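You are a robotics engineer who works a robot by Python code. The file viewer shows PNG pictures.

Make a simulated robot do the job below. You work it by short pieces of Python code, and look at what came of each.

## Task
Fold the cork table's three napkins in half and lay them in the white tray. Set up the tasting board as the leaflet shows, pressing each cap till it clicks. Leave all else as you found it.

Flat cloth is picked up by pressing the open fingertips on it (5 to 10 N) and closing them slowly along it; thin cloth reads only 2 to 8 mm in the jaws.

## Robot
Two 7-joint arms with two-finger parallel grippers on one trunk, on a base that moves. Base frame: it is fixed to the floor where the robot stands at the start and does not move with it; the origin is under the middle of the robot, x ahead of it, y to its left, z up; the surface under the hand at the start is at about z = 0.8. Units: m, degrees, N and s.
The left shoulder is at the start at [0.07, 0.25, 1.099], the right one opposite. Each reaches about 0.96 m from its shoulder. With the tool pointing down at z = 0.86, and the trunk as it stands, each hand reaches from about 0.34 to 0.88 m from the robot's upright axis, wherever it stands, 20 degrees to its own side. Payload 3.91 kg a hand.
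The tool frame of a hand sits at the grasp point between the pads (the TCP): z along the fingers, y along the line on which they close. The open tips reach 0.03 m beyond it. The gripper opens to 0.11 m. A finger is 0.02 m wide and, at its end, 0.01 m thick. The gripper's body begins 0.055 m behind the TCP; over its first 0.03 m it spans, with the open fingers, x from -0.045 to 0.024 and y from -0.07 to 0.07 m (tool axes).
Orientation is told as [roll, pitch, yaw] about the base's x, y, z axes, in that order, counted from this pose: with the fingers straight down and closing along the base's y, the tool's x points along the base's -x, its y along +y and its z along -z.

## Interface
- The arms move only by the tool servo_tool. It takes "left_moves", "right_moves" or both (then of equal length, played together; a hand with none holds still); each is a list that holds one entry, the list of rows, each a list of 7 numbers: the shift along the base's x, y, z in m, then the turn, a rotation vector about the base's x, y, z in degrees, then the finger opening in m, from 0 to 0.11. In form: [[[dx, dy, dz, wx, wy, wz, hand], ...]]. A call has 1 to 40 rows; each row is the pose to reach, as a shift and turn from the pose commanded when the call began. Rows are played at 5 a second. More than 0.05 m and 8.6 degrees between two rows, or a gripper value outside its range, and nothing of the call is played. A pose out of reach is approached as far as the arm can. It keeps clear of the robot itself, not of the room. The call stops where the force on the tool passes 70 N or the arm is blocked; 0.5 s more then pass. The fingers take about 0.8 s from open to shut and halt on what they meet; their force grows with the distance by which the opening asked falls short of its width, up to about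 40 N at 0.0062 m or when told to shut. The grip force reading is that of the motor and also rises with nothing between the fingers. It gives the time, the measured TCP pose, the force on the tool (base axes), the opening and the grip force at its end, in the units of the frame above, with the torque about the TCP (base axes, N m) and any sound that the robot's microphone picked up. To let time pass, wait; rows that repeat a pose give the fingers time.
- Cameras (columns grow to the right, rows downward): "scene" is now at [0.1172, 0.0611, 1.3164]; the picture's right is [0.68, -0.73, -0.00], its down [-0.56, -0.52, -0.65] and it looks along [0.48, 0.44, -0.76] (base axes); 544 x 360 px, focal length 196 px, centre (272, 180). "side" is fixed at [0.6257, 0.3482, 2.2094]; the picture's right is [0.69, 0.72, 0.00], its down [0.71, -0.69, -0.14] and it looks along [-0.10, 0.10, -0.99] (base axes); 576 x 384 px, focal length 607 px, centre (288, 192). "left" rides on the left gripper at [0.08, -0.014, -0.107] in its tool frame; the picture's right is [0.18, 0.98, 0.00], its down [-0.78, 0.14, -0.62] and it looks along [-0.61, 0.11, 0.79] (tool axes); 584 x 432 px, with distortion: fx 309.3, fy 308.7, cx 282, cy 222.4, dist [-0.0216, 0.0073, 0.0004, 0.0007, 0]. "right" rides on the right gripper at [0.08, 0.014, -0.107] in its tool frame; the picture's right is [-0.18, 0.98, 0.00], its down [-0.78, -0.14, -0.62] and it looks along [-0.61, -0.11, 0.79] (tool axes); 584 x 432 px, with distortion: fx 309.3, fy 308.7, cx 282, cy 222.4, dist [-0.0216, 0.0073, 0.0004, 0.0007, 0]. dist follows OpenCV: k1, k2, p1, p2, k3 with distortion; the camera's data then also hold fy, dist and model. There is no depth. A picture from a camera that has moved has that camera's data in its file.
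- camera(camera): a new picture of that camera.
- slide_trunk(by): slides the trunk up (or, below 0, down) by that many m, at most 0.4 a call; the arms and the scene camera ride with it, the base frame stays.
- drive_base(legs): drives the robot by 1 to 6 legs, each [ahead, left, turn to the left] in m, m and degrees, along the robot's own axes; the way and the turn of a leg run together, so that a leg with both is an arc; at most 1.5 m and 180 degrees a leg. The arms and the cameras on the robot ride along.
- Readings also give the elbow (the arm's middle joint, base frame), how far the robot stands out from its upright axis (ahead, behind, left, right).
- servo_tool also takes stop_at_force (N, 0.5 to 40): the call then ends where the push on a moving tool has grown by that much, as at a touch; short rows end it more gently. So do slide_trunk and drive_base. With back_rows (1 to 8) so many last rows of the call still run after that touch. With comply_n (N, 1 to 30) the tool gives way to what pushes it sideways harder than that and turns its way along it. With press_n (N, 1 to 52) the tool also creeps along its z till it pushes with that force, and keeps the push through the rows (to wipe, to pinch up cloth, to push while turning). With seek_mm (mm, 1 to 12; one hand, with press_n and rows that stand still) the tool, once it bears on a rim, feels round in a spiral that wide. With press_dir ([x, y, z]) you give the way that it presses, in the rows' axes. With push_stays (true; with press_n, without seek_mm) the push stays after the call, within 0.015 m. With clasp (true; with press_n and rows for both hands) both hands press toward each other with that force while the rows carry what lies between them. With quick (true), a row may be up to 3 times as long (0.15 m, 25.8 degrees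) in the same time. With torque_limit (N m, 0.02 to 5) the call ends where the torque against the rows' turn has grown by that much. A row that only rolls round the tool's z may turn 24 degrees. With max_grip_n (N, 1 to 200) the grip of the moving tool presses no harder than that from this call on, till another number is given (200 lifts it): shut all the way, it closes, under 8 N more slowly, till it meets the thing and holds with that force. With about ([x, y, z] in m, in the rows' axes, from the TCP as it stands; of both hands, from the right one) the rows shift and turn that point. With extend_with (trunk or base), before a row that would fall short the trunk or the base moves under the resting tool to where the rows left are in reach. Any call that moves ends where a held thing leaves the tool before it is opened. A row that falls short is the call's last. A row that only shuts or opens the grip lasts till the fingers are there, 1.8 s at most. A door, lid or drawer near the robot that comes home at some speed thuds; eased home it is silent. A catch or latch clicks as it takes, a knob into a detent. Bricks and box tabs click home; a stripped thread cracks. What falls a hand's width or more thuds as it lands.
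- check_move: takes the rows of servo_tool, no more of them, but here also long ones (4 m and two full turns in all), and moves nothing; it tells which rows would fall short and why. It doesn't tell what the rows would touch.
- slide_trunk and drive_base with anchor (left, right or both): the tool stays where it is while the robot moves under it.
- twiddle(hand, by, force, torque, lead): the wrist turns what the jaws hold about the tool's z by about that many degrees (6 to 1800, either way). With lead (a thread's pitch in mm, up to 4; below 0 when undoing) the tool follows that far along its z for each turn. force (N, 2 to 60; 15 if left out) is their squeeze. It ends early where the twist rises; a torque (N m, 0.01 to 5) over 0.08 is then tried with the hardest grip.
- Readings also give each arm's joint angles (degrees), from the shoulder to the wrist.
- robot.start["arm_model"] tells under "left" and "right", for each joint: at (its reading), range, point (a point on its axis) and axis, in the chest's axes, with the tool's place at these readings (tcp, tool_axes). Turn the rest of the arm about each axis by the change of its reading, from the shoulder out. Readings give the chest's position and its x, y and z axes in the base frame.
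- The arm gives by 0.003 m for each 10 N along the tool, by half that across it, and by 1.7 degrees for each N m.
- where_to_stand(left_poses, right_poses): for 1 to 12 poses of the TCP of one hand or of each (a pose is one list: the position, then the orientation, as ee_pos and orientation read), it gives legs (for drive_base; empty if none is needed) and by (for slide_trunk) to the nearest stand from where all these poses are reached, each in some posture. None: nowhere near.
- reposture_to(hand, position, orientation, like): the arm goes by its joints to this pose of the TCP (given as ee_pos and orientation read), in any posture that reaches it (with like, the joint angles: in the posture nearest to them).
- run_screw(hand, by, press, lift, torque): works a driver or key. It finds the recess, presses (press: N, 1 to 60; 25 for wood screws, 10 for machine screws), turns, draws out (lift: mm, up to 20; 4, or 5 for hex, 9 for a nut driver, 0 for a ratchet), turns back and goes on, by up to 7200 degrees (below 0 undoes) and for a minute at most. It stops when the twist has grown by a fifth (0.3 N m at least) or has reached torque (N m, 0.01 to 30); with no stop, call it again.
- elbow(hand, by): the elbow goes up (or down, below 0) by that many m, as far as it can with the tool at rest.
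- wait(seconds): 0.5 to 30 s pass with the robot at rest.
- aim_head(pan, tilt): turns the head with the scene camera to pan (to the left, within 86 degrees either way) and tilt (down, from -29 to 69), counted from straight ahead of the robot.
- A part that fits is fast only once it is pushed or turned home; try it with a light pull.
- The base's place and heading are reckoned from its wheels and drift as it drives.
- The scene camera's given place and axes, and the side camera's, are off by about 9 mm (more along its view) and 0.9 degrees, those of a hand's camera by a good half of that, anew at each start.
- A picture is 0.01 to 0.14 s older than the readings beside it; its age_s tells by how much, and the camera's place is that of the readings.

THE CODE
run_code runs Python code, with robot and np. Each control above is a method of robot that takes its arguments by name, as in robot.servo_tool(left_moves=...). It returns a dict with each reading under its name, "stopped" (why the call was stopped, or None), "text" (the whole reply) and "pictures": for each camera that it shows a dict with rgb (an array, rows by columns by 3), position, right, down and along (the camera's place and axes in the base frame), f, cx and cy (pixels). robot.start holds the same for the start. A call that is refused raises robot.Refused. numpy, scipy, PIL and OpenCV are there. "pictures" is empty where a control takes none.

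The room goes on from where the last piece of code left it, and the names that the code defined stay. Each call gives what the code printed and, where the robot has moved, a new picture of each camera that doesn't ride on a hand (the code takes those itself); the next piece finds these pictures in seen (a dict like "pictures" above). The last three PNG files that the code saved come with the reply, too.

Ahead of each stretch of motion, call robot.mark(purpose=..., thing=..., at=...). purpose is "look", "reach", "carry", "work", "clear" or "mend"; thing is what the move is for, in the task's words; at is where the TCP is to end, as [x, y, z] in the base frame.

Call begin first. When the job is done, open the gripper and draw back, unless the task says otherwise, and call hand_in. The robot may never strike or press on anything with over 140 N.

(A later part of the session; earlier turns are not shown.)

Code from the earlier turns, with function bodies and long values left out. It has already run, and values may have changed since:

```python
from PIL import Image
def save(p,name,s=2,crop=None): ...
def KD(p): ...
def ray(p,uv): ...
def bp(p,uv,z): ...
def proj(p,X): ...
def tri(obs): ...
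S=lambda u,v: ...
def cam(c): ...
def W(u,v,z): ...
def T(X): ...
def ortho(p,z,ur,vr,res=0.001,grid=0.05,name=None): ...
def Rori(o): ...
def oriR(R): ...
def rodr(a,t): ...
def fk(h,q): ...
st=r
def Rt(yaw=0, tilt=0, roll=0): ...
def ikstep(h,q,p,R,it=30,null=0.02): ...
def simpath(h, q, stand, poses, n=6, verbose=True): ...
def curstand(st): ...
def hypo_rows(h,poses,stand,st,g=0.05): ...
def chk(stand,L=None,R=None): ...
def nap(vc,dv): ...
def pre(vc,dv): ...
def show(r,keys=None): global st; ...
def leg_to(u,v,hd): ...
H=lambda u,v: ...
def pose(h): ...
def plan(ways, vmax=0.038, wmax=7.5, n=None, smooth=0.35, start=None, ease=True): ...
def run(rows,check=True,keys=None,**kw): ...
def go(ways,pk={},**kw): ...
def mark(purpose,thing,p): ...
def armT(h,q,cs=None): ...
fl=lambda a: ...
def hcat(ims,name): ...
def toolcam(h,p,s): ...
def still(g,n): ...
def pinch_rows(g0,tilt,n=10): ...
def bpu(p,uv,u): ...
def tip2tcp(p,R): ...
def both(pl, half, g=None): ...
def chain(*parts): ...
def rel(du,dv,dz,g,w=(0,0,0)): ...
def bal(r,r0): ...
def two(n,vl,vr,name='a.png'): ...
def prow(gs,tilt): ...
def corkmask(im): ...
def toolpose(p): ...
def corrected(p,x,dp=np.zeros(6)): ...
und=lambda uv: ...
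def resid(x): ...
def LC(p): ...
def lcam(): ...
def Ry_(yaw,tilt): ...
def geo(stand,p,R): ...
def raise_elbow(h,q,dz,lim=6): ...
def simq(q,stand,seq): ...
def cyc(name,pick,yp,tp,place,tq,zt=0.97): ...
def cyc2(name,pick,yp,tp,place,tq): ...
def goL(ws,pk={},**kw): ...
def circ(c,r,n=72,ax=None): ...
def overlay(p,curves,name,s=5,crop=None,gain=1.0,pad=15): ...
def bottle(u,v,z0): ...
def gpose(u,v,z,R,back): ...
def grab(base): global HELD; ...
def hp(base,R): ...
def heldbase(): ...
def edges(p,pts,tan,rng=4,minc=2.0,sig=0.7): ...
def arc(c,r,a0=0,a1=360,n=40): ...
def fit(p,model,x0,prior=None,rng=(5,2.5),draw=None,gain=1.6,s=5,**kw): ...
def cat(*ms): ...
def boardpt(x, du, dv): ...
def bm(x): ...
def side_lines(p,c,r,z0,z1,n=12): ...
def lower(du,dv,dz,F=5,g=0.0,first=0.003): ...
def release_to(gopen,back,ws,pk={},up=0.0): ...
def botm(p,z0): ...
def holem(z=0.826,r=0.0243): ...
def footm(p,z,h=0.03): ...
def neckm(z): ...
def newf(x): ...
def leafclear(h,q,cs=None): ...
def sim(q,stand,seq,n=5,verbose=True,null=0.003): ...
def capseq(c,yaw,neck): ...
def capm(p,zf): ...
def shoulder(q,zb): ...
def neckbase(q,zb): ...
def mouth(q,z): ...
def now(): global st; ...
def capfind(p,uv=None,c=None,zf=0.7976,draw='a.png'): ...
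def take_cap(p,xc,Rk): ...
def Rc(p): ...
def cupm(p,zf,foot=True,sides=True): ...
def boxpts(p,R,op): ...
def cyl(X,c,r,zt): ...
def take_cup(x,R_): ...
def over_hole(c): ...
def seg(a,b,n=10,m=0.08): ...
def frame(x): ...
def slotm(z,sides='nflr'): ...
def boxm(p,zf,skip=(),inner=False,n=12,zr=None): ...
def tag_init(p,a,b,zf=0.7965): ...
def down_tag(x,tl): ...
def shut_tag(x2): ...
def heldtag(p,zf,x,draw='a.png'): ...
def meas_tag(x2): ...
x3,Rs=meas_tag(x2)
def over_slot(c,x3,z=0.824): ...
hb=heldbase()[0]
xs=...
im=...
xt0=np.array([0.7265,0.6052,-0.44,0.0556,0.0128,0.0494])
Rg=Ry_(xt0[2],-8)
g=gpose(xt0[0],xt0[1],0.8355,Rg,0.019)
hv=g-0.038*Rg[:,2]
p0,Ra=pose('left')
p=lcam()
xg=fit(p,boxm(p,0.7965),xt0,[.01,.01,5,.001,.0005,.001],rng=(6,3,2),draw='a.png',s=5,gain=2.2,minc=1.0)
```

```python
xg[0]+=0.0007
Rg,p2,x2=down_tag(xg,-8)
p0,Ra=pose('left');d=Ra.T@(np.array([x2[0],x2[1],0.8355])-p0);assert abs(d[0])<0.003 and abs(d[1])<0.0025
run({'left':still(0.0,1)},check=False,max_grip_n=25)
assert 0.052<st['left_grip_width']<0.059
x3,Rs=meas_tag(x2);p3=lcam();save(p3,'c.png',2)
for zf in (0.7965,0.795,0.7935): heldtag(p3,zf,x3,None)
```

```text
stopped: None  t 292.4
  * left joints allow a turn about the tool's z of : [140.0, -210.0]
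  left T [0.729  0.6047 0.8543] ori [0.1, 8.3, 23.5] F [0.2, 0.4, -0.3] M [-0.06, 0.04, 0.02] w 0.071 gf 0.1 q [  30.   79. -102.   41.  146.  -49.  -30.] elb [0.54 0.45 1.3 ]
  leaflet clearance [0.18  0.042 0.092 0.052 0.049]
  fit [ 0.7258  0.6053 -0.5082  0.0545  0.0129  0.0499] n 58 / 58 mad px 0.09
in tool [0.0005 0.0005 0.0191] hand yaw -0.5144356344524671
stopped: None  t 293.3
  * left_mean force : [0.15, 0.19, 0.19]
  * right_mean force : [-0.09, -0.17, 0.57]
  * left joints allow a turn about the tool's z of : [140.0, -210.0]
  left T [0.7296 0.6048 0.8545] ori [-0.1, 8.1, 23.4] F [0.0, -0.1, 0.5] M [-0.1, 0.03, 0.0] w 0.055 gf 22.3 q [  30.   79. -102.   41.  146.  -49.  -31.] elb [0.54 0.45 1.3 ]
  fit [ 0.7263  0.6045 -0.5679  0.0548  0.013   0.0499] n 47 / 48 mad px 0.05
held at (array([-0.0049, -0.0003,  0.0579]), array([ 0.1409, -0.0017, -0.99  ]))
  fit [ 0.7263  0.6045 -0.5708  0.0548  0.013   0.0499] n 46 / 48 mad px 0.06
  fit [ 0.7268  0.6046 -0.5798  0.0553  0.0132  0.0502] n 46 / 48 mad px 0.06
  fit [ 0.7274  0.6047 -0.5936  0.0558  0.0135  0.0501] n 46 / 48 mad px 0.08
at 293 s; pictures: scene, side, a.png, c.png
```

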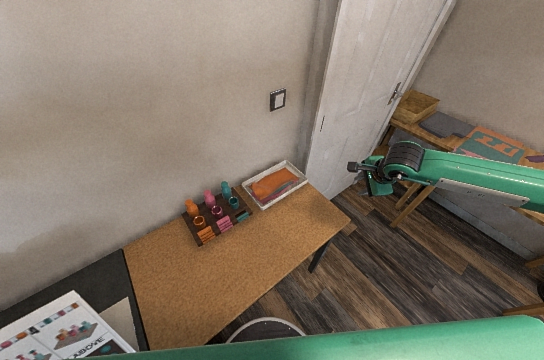

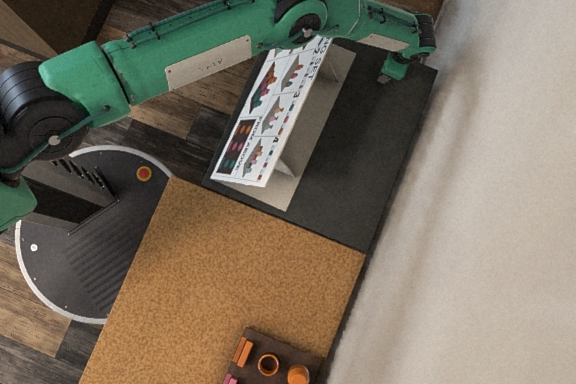

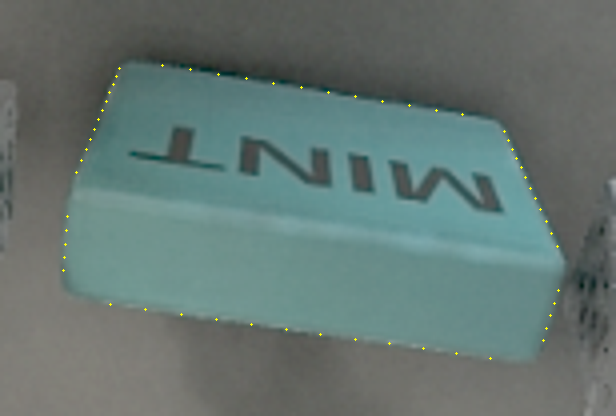

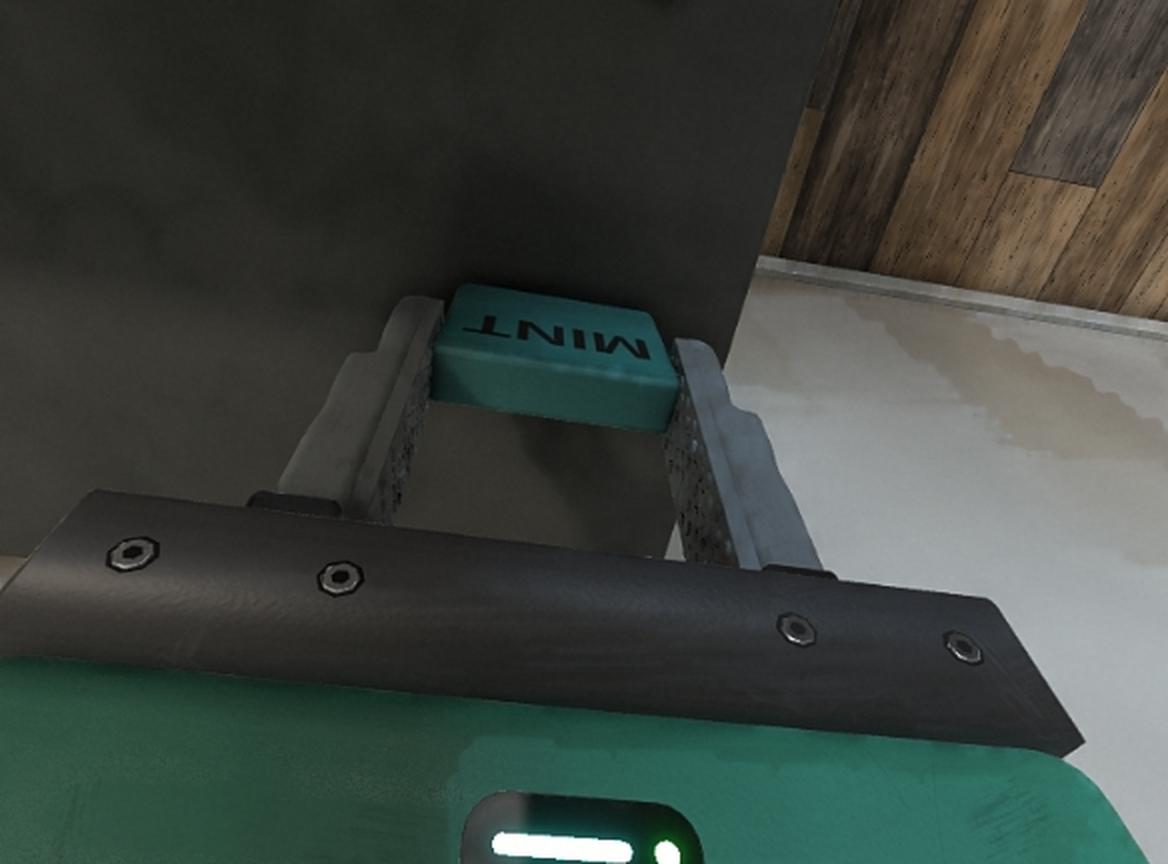

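```python
x3=heldtag(p3,0.794,x3,None);grab((x3[0],x3[1],0.794))
cS=(0.6816,-0.2947)
tgt=hp((cS[0],cS[1],0.834),Rs)
p0,Ra=pose('left')
ws=[(p0+[0.003,-0.012,0.023],Ra,0),(np.array([0.755,0.50,0.889]),Ry_(0,-3),0),(np.array([0.775,0.32,0.893]),Ry_(0,5),0),(np.array([0.755,0.13,0.908]),Ry_(0,4),0),(hp((0.695,-0.04,0.876),Ry_(0,-3)),Ry_(0,-3),0),(hp((0.682,-0.2,0.883),Rs),Rs,0),(hp((0.6816,-0.278,0.875),Rs),Rs,0),(hp((0.6816,-0.2945,0.852),Rs),Rs,0),(tgt,Rs,0)]
sim(st['left_joint angles'],curstand(st),[(str(i),w[0],w[1]) for i,w in enumerate(ws)])
rows=plan({'left':ws})['left'];print(len(rows))
off_=Rs@HELD[0]
for r_ in rows[-14:]: print(np.round(p0+T(r_[:3])+off_,4))
```

```text
fit [ 0.7272  0.6046 -0.5844  0.0556  0.0134  0.0502] n 46 / 48 mad px 0.07
held at (array([-0.0062, -0.0001,  0.0602]), array([ 0.1409, -0.0017, -0.99  ]))
  0       err 0.000 [  34.   82. -101.   46.  140.  -50.  -26.] elb [0.53 0.46 1.33] clear [0.185 0.045 0.093 0.05  0.041]
  1       err 0.000 [ 42.  87. -99.  66. 119. -42.  -3.] elb [0.53 0.47 1.36] clear [0.211 0.062 0.1   0.052 0.035]
  2       err 0.000 [ 49.  84. -95.  87.  83. -40.  40.] elb [0.54 0.46 1.35] clear [0.221 0.074 0.108 0.063 0.036]
  3       err 0.000 [ 55.  72. -92.  98.  68. -55.  67.] elb [0.59 0.4  1.31] clear [0.17  0.076 0.103 0.063 0.045]
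  4       err 0.000 [ 59.  55. -90. 101.  70. -70.  82.] elb [0.64 0.3  1.26] clear [0.133 0.082 0.126 0.116 0.066]
  5       err 0.000 [ 63.  34. -88.  84.  77. -76.  83.] elb [0.66 0.15 1.23] clear [0.115 0.114 0.245 0.229 0.089]
  6       err 0.000 [ 64.  22. -87.  71.  77. -76.  81.] elb [0.65 0.07 1.22] clear [0.119 0.133 0.383 0.362 0.089]
  7       err 0.000 [ 62.  18. -88.  65.  77. -75.  79.] elb [0.64 0.05 1.21] clear [0.142 0.156 0.447 0.426 0.089]
  8       err 0.000 [ 61.  17. -88.  62.  76. -73.  78.] elb [0.63 0.05 1.2 ] clear [0.143 0.157 0.461 0.442 0.089]
27
[0.7516 0.1244 0.8481]
[0.7402 0.0888 0.8537]
[0.7239 0.0541 0.8607]
[0.7071 0.0195 0.8677]
[ 0.6941 -0.0157  0.8735]
[ 0.6886 -0.0519  0.8768]
[ 0.686  -0.0894  0.8792]
[ 0.684  -0.1275  0.8812]
[ 0.6826 -0.1659  0.8826]
[ 0.682 -0.204  0.883]
[ 0.6817 -0.2448  0.8807]
[ 0.6816 -0.2791  0.8746]
[ 0.6816 -0.2946  0.8459]
[ 0.6816 -0.2947  0.834 ]
at 293 s; pictures: none, as the robot has not moved
```

```python
mark('carry','teal tag',hp((cS[0],cS[1],0.812),Rs))
goL(ws)
p,xs,xf=over_slot(cS,x3,0.8245)
x_=fit(p,slotm(0.8245),xs,[.01,.01,3,.001,.001],rng=(2,1.5),minc=1.0)
```

```text
stopped: None  t 299.7
  * left joints allow a turn about the tool's z of : [250.0, -90.0]
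  left T [ 0.6838 -0.2955  0.8947] ori [0.2, 8.1, 24.1] F [0.2, 0.5, -0.4] M [-0.07, 0.02, 0.01] w 0.055 gf 22.6 q [ 62.  18. -90.  65.  77. -73.  80.] elb [0.64 0.05 1.21]
  leaflet clearance [0.145 0.159 0.458 0.44  0.098]
(array([ 0.6815, -0.2954,  0.8342]), array([ 0.    , -0.0052,  1.    ]))
  fit [ 0.6819 -0.2942  0.3143  0.0592  0.0165] n 25 / 36 mad px 0.05
  fit [ 0.6811 -0.2954  0.1263  0.0554  0.0134  0.0503] n 48 / 48 mad px 0.08
offset [0.0008 0.0012 0.188 ]
  fit [ 0.6822 -0.2942  0.3074  0.0591  0.017 ] n 30 / 56 mad px 0.06
at 300 s; pictures: scene, side, c.png, b.png, a.png
```

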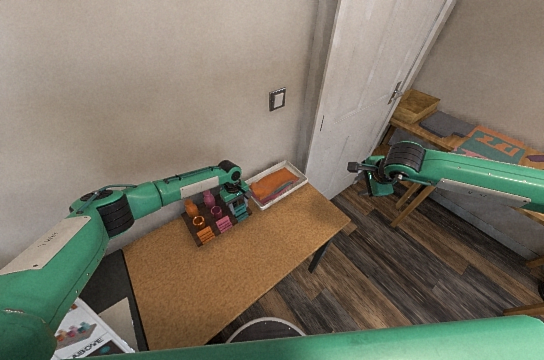

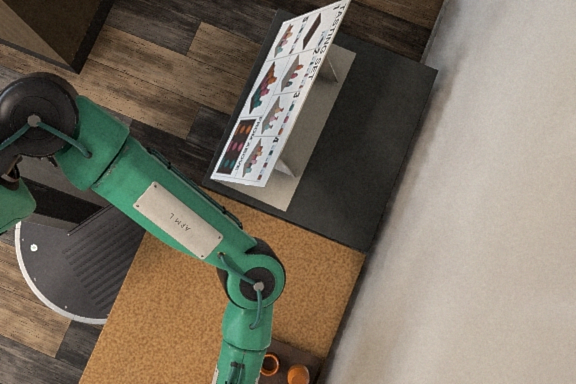

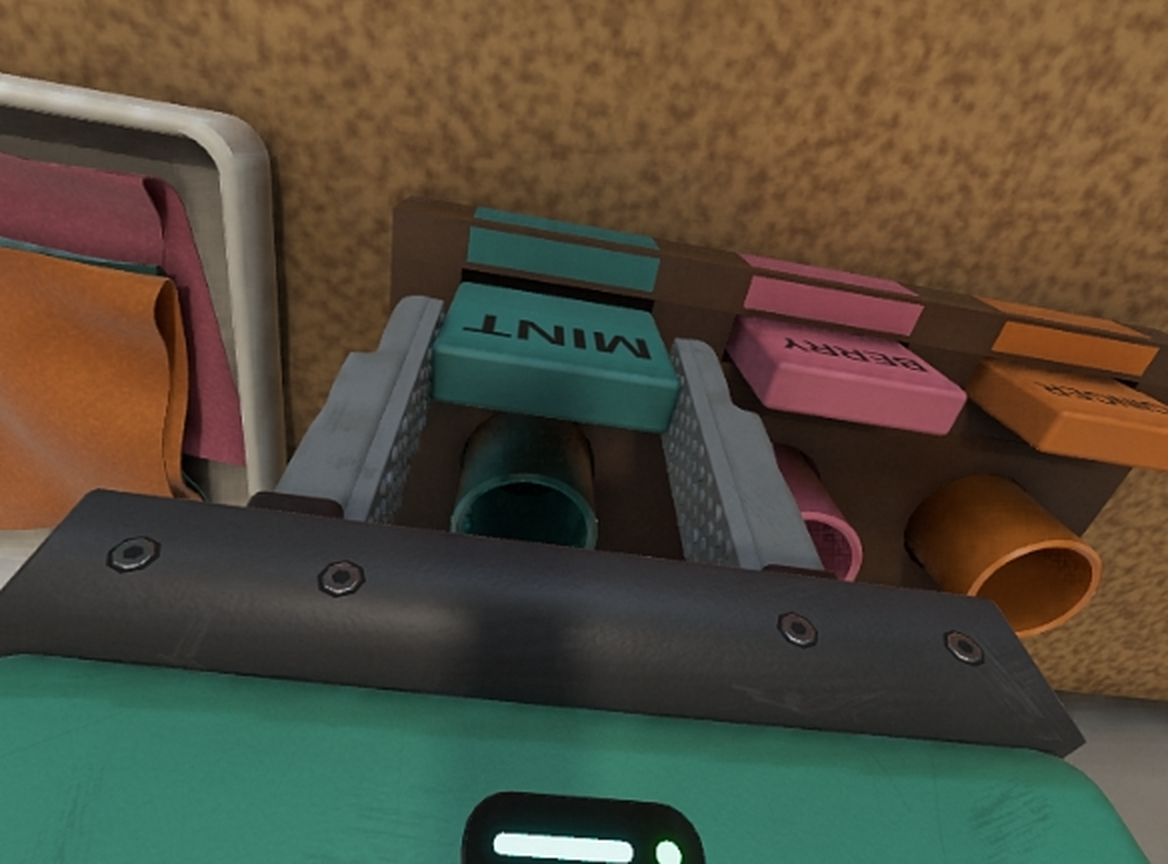

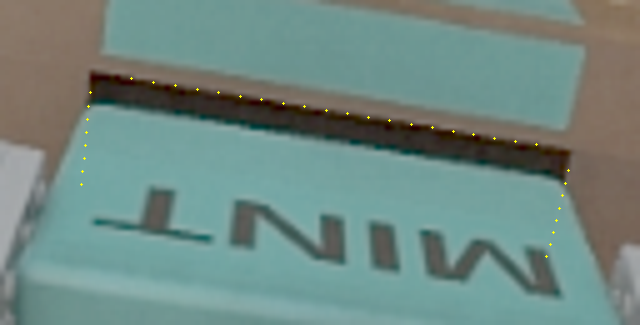

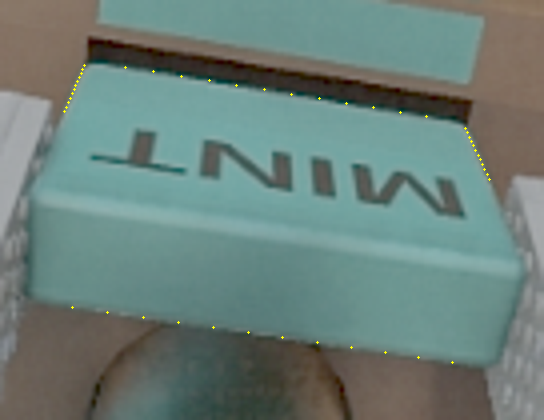

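```python
lower(0.0005,0.0012,0.027,F=4)
p=lcam();save(p,'c.png',2)
```

```text
stopped: stopped in row 6 (left hand): the force on the tool changed by as much as was asked; the commanded pose now lies on the row's line, as far along as the tool got  t 301.7
  * left joints allow a turn about the tool's z of : [250.0, -100.0]
  * stopped in row 6 (left hand) : the force on the tool changed by as much as was asked; the commanded pose now lies on the row's line, as far along as the tool got
  left T [ 0.6852 -0.2942  0.8709] ori [0.1, 8.1, 24.1] F [0.2, 0.2, -0.1] M [-0.05, 0.0, 0.0] w 0.055 gf 22.9 q [ 60.  17. -89.  62.  76. -71.  78.] elb [0.63 0.05 1.2 ]
  held base [ 0.6828 -0.2942  0.8104]
at 302 s; pictures: scene, side, c.png
```

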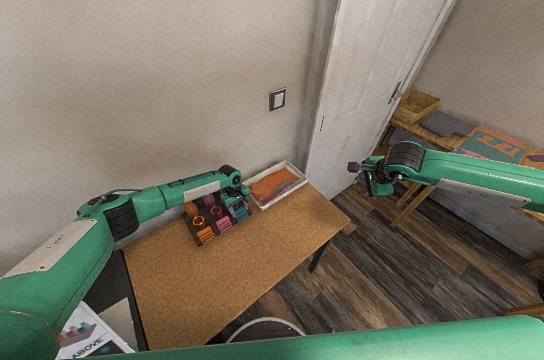

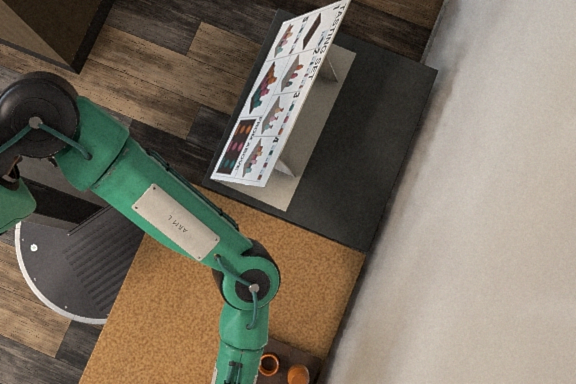

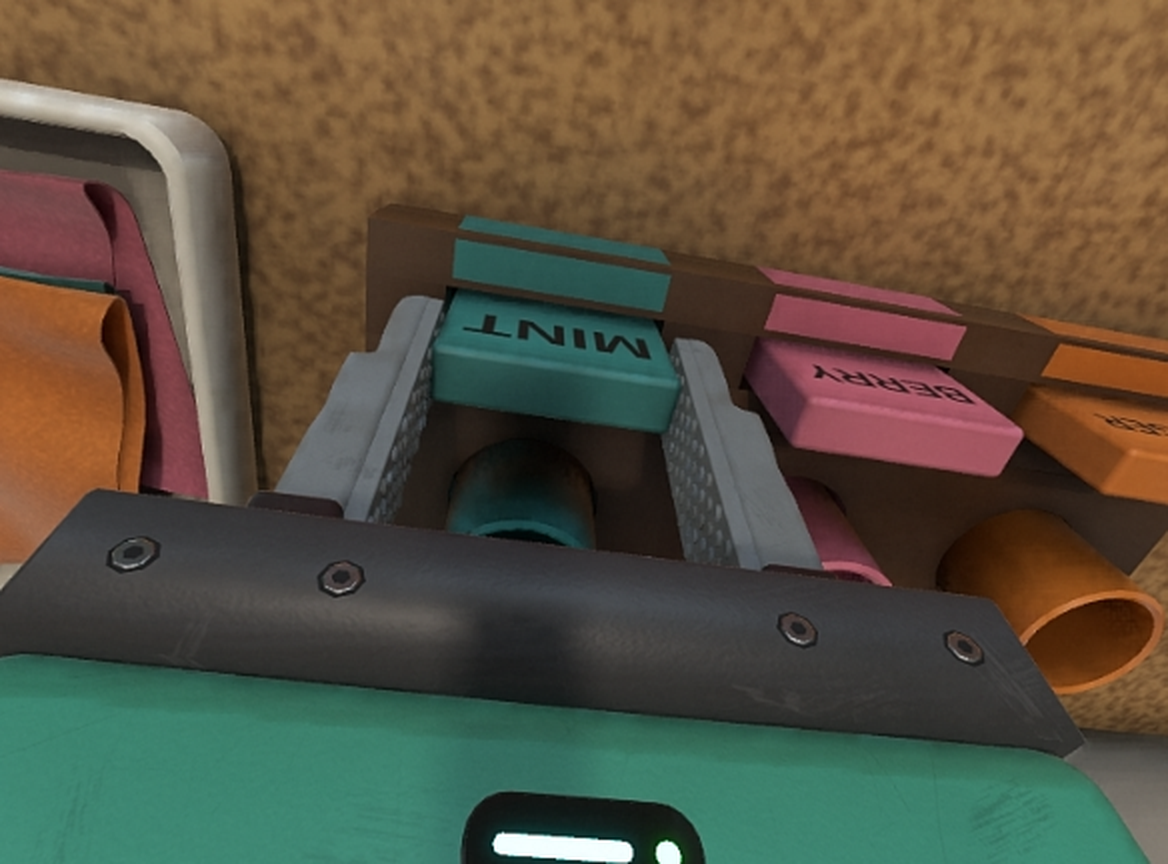

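```python
p0,Ra=pose('left');pe=np.array([0.67,-0.30,1.07]);Re=Ry_(0,0)
sim(st['left_joint angles'],curstand(st),[('up',p0-0.04*Ra[:,2],Ra),('end',pe,Re)])
mark('clear','teal tag',pe)
run({'left':still(0.064,1)},check=False)
goL([(p0-0.04*Ra[:,2],Ra,0.064),(pe,Re,0.11)])
pF=lcam();overlay(pF,[np.array([W(0.68,-0.21,0.82)])],'c.png',2,crop=(0,0,584,432),gain=1.3)
sc=cam('scene');save(sc,'a.png',6,crop=(165,145,325,260))
```

```text
up      err 0.000 [ 63.  18. -88.  63.  78. -74.  78.] elb [0.64 0.05 1.21] clear [0.141 0.155 0.459 0.443 0.082]
  end     err 0.000 [ 75.  23. -87.  85.  76. -86.  94.] elb [0.67 0.07 1.29] clear [0.157 0.171 0.46  0.436 0.092]
stopped: None  t 302.2
  * left_mean force : [-0.04, 0.15, -0.23]
  * right_mean force : [-0.26, -0.2, 0.37]
  * left joints allow a turn about the tool's z of : [250.0, -100.0]
  left T [ 0.6844 -0.2933  0.871 ] ori [0.2, 8.1, 24.1] F [0.0, 0.2, -0.3] M [-0.02, 0.01, 0.01] w 0.064 gf 0.0 q [ 60.  17. -89.  62.  76. -71.  78.] elb [0.63 0.05 1.2 ]
stopped: None  t 304.0
  * left joints allow a turn about the tool's z of : [260.0, -80.0]
  left T [ 0.6702 -0.3006  1.0698] ori [-0.1, 0.0, 24.2] F [0.3, 0.2, 0.1] M [-0.03, 0.05, 0.01] w 0.11 gf 0.0 q [ 74.  24. -86.  87.  76. -86.  95.] elb [0.68 0.07 1.29]
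  leaflet clearance [0.199 0.216 0.468 0.432 0.114]
at 304 s; pictures: scene, side, c.png, a.png
```

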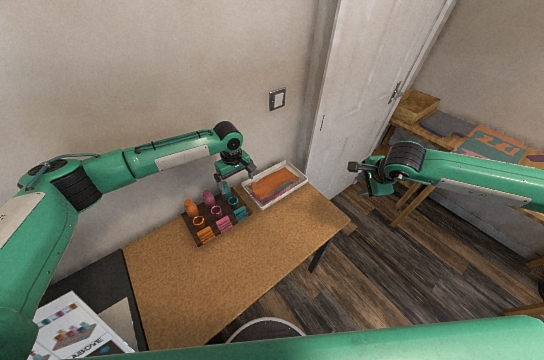

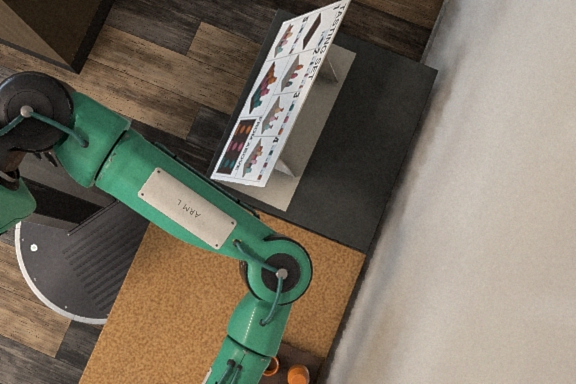

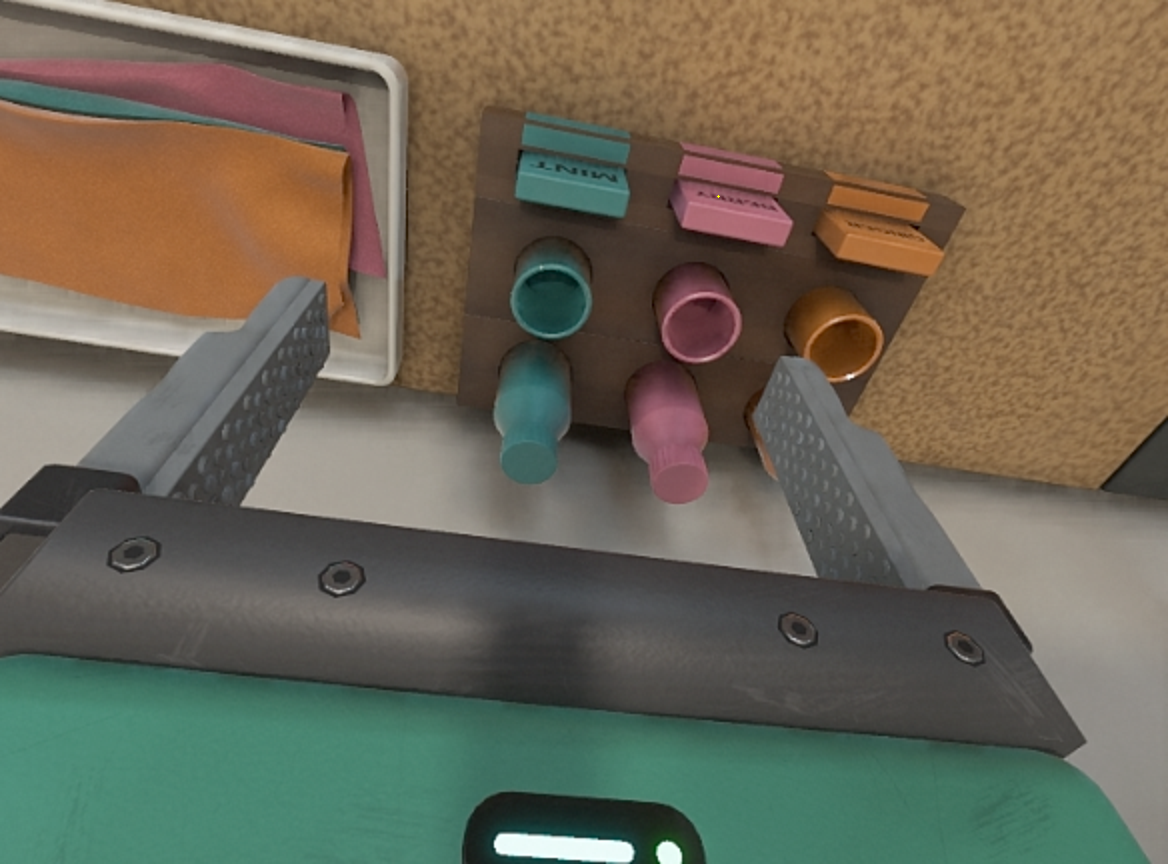

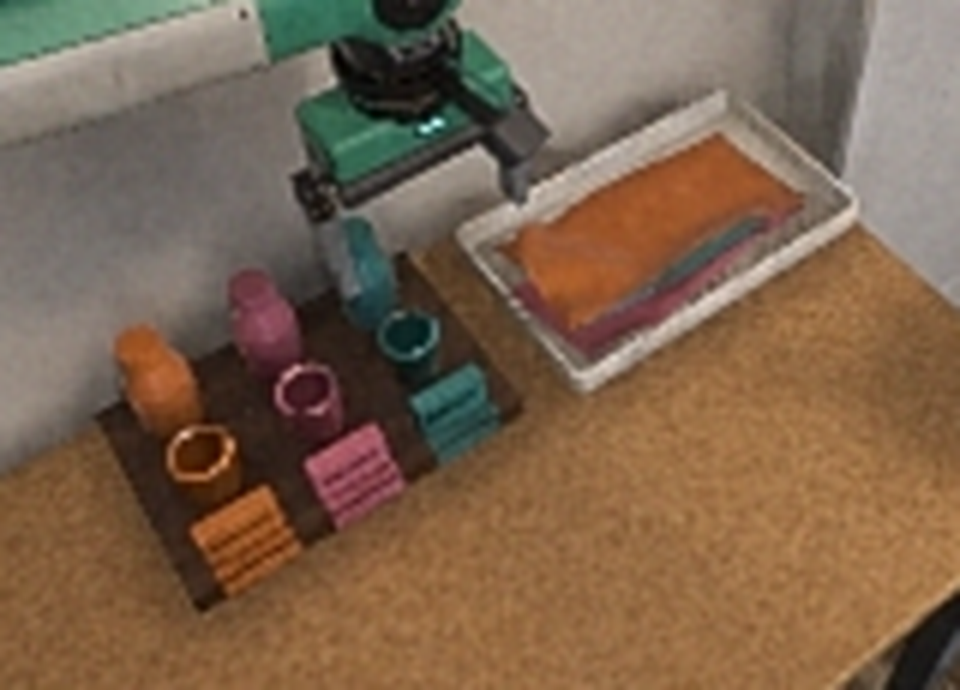

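```python
sd=cam('side');s0=robot.start['pictures']['side']
a=Image.fromarray(np.asarray(sd['rgb'])).crop((190,0,450,260)).resize((780,780),Image.BICUBIC)
b=Image.fromarray(np.asarray(s0['rgb'])).crop((190,0,450,260)).resize((780,780),Image.BICUBIC)
hcat([b,a],'a.png')
Image.fromarray(np.asarray(sd['rgb'])).crop((200,90,290,195)).resize((810,945),Image.BICUBIC).rotate(114,expand=True,resample=Image.BICUBIC).save('b.png')
print(st['left_grip_width'],st['right_grip_width'],pose('left')[0],pose('right')[0])
```

```text
0.11 0.041 [ 0.6702 -0.3006  1.0698] [ 0.3736 -0.6063  1.1209]
at 304 s; pictures: a.png, b.png
```

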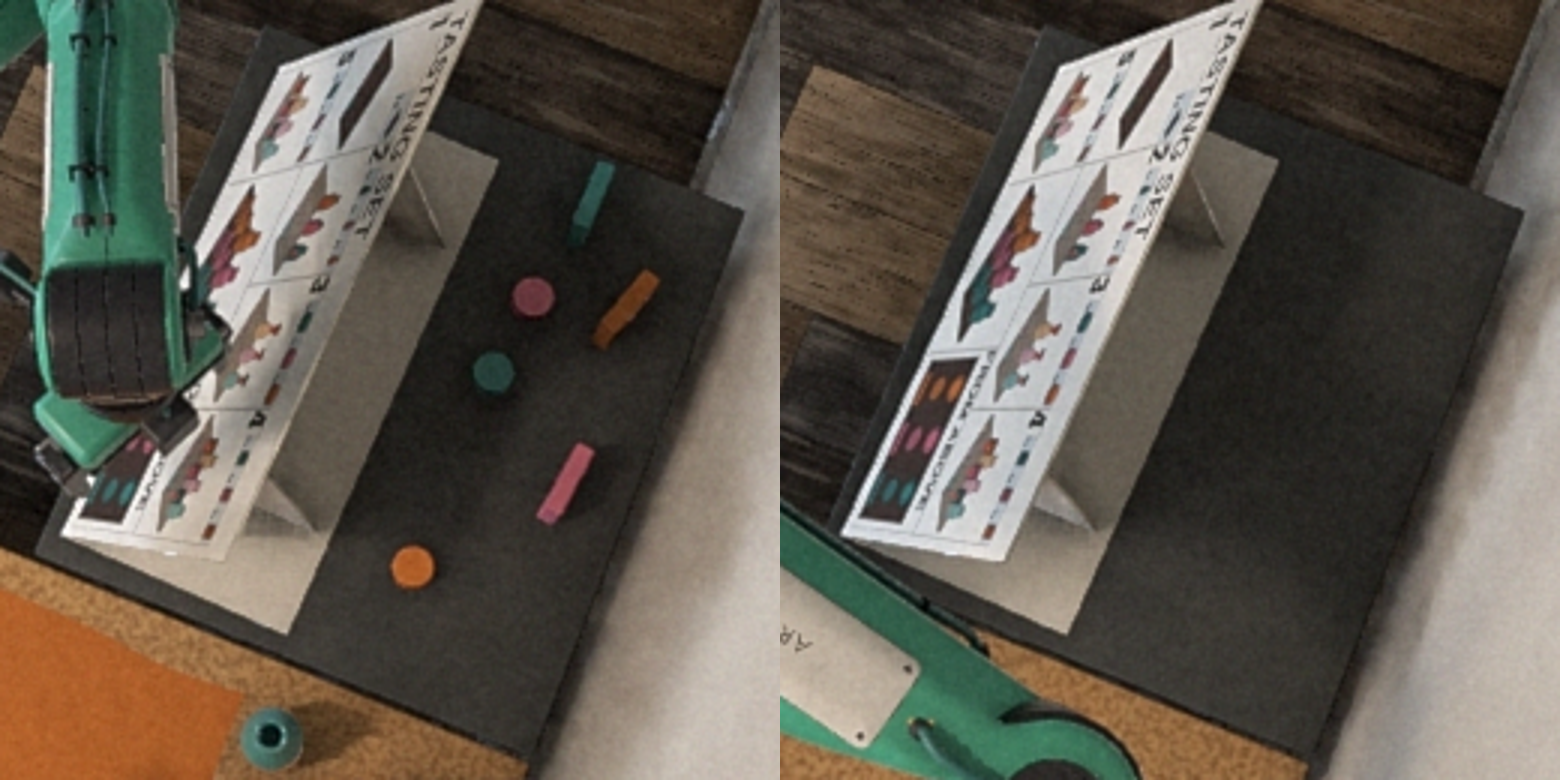

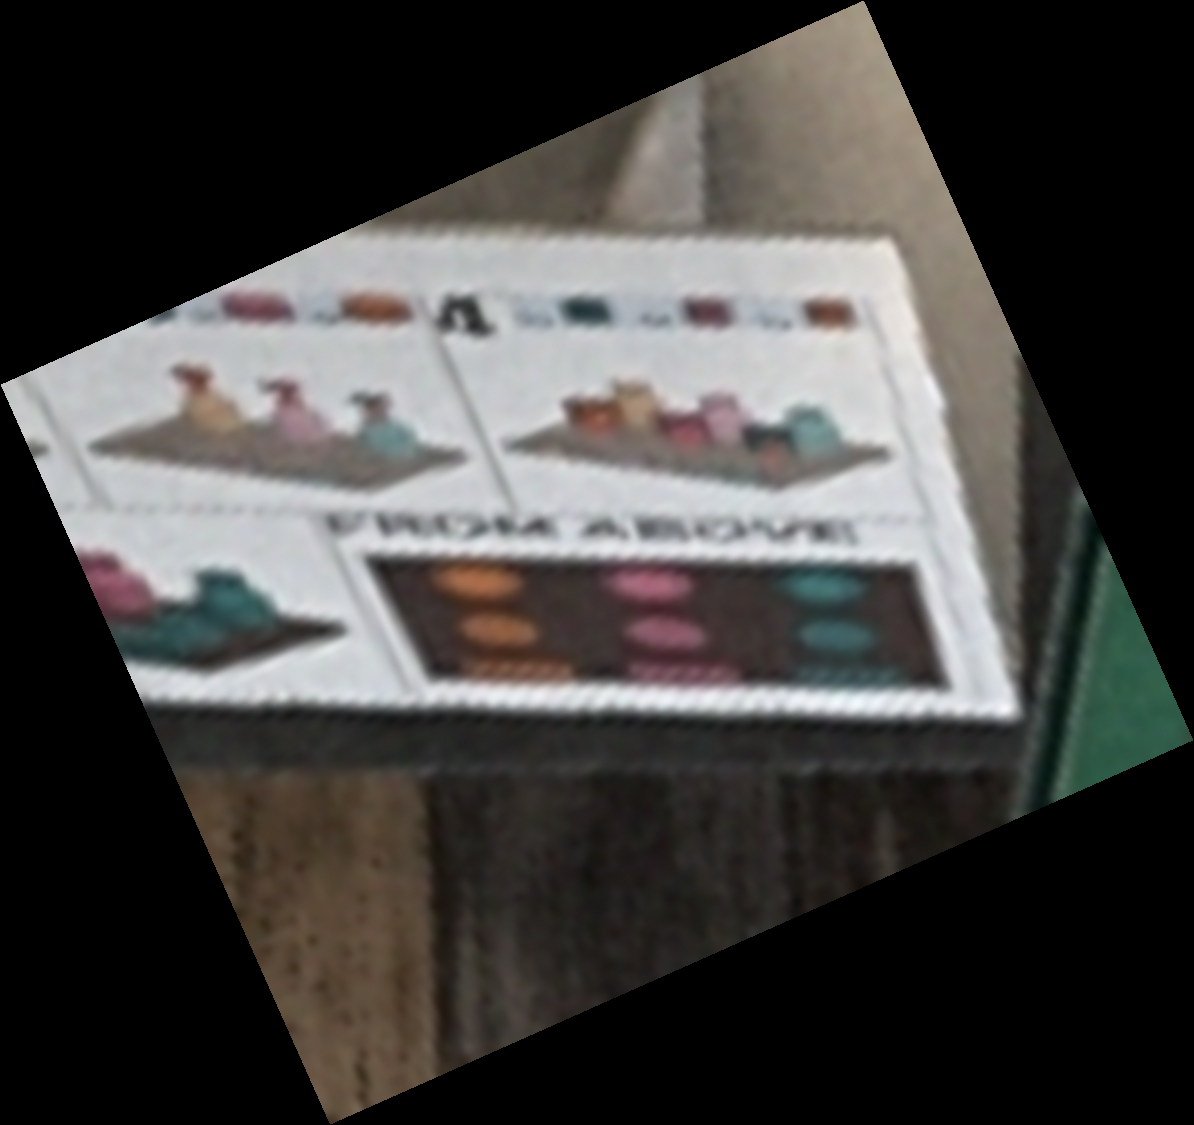

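Request:
hand_in()

```text
Handed in.
```

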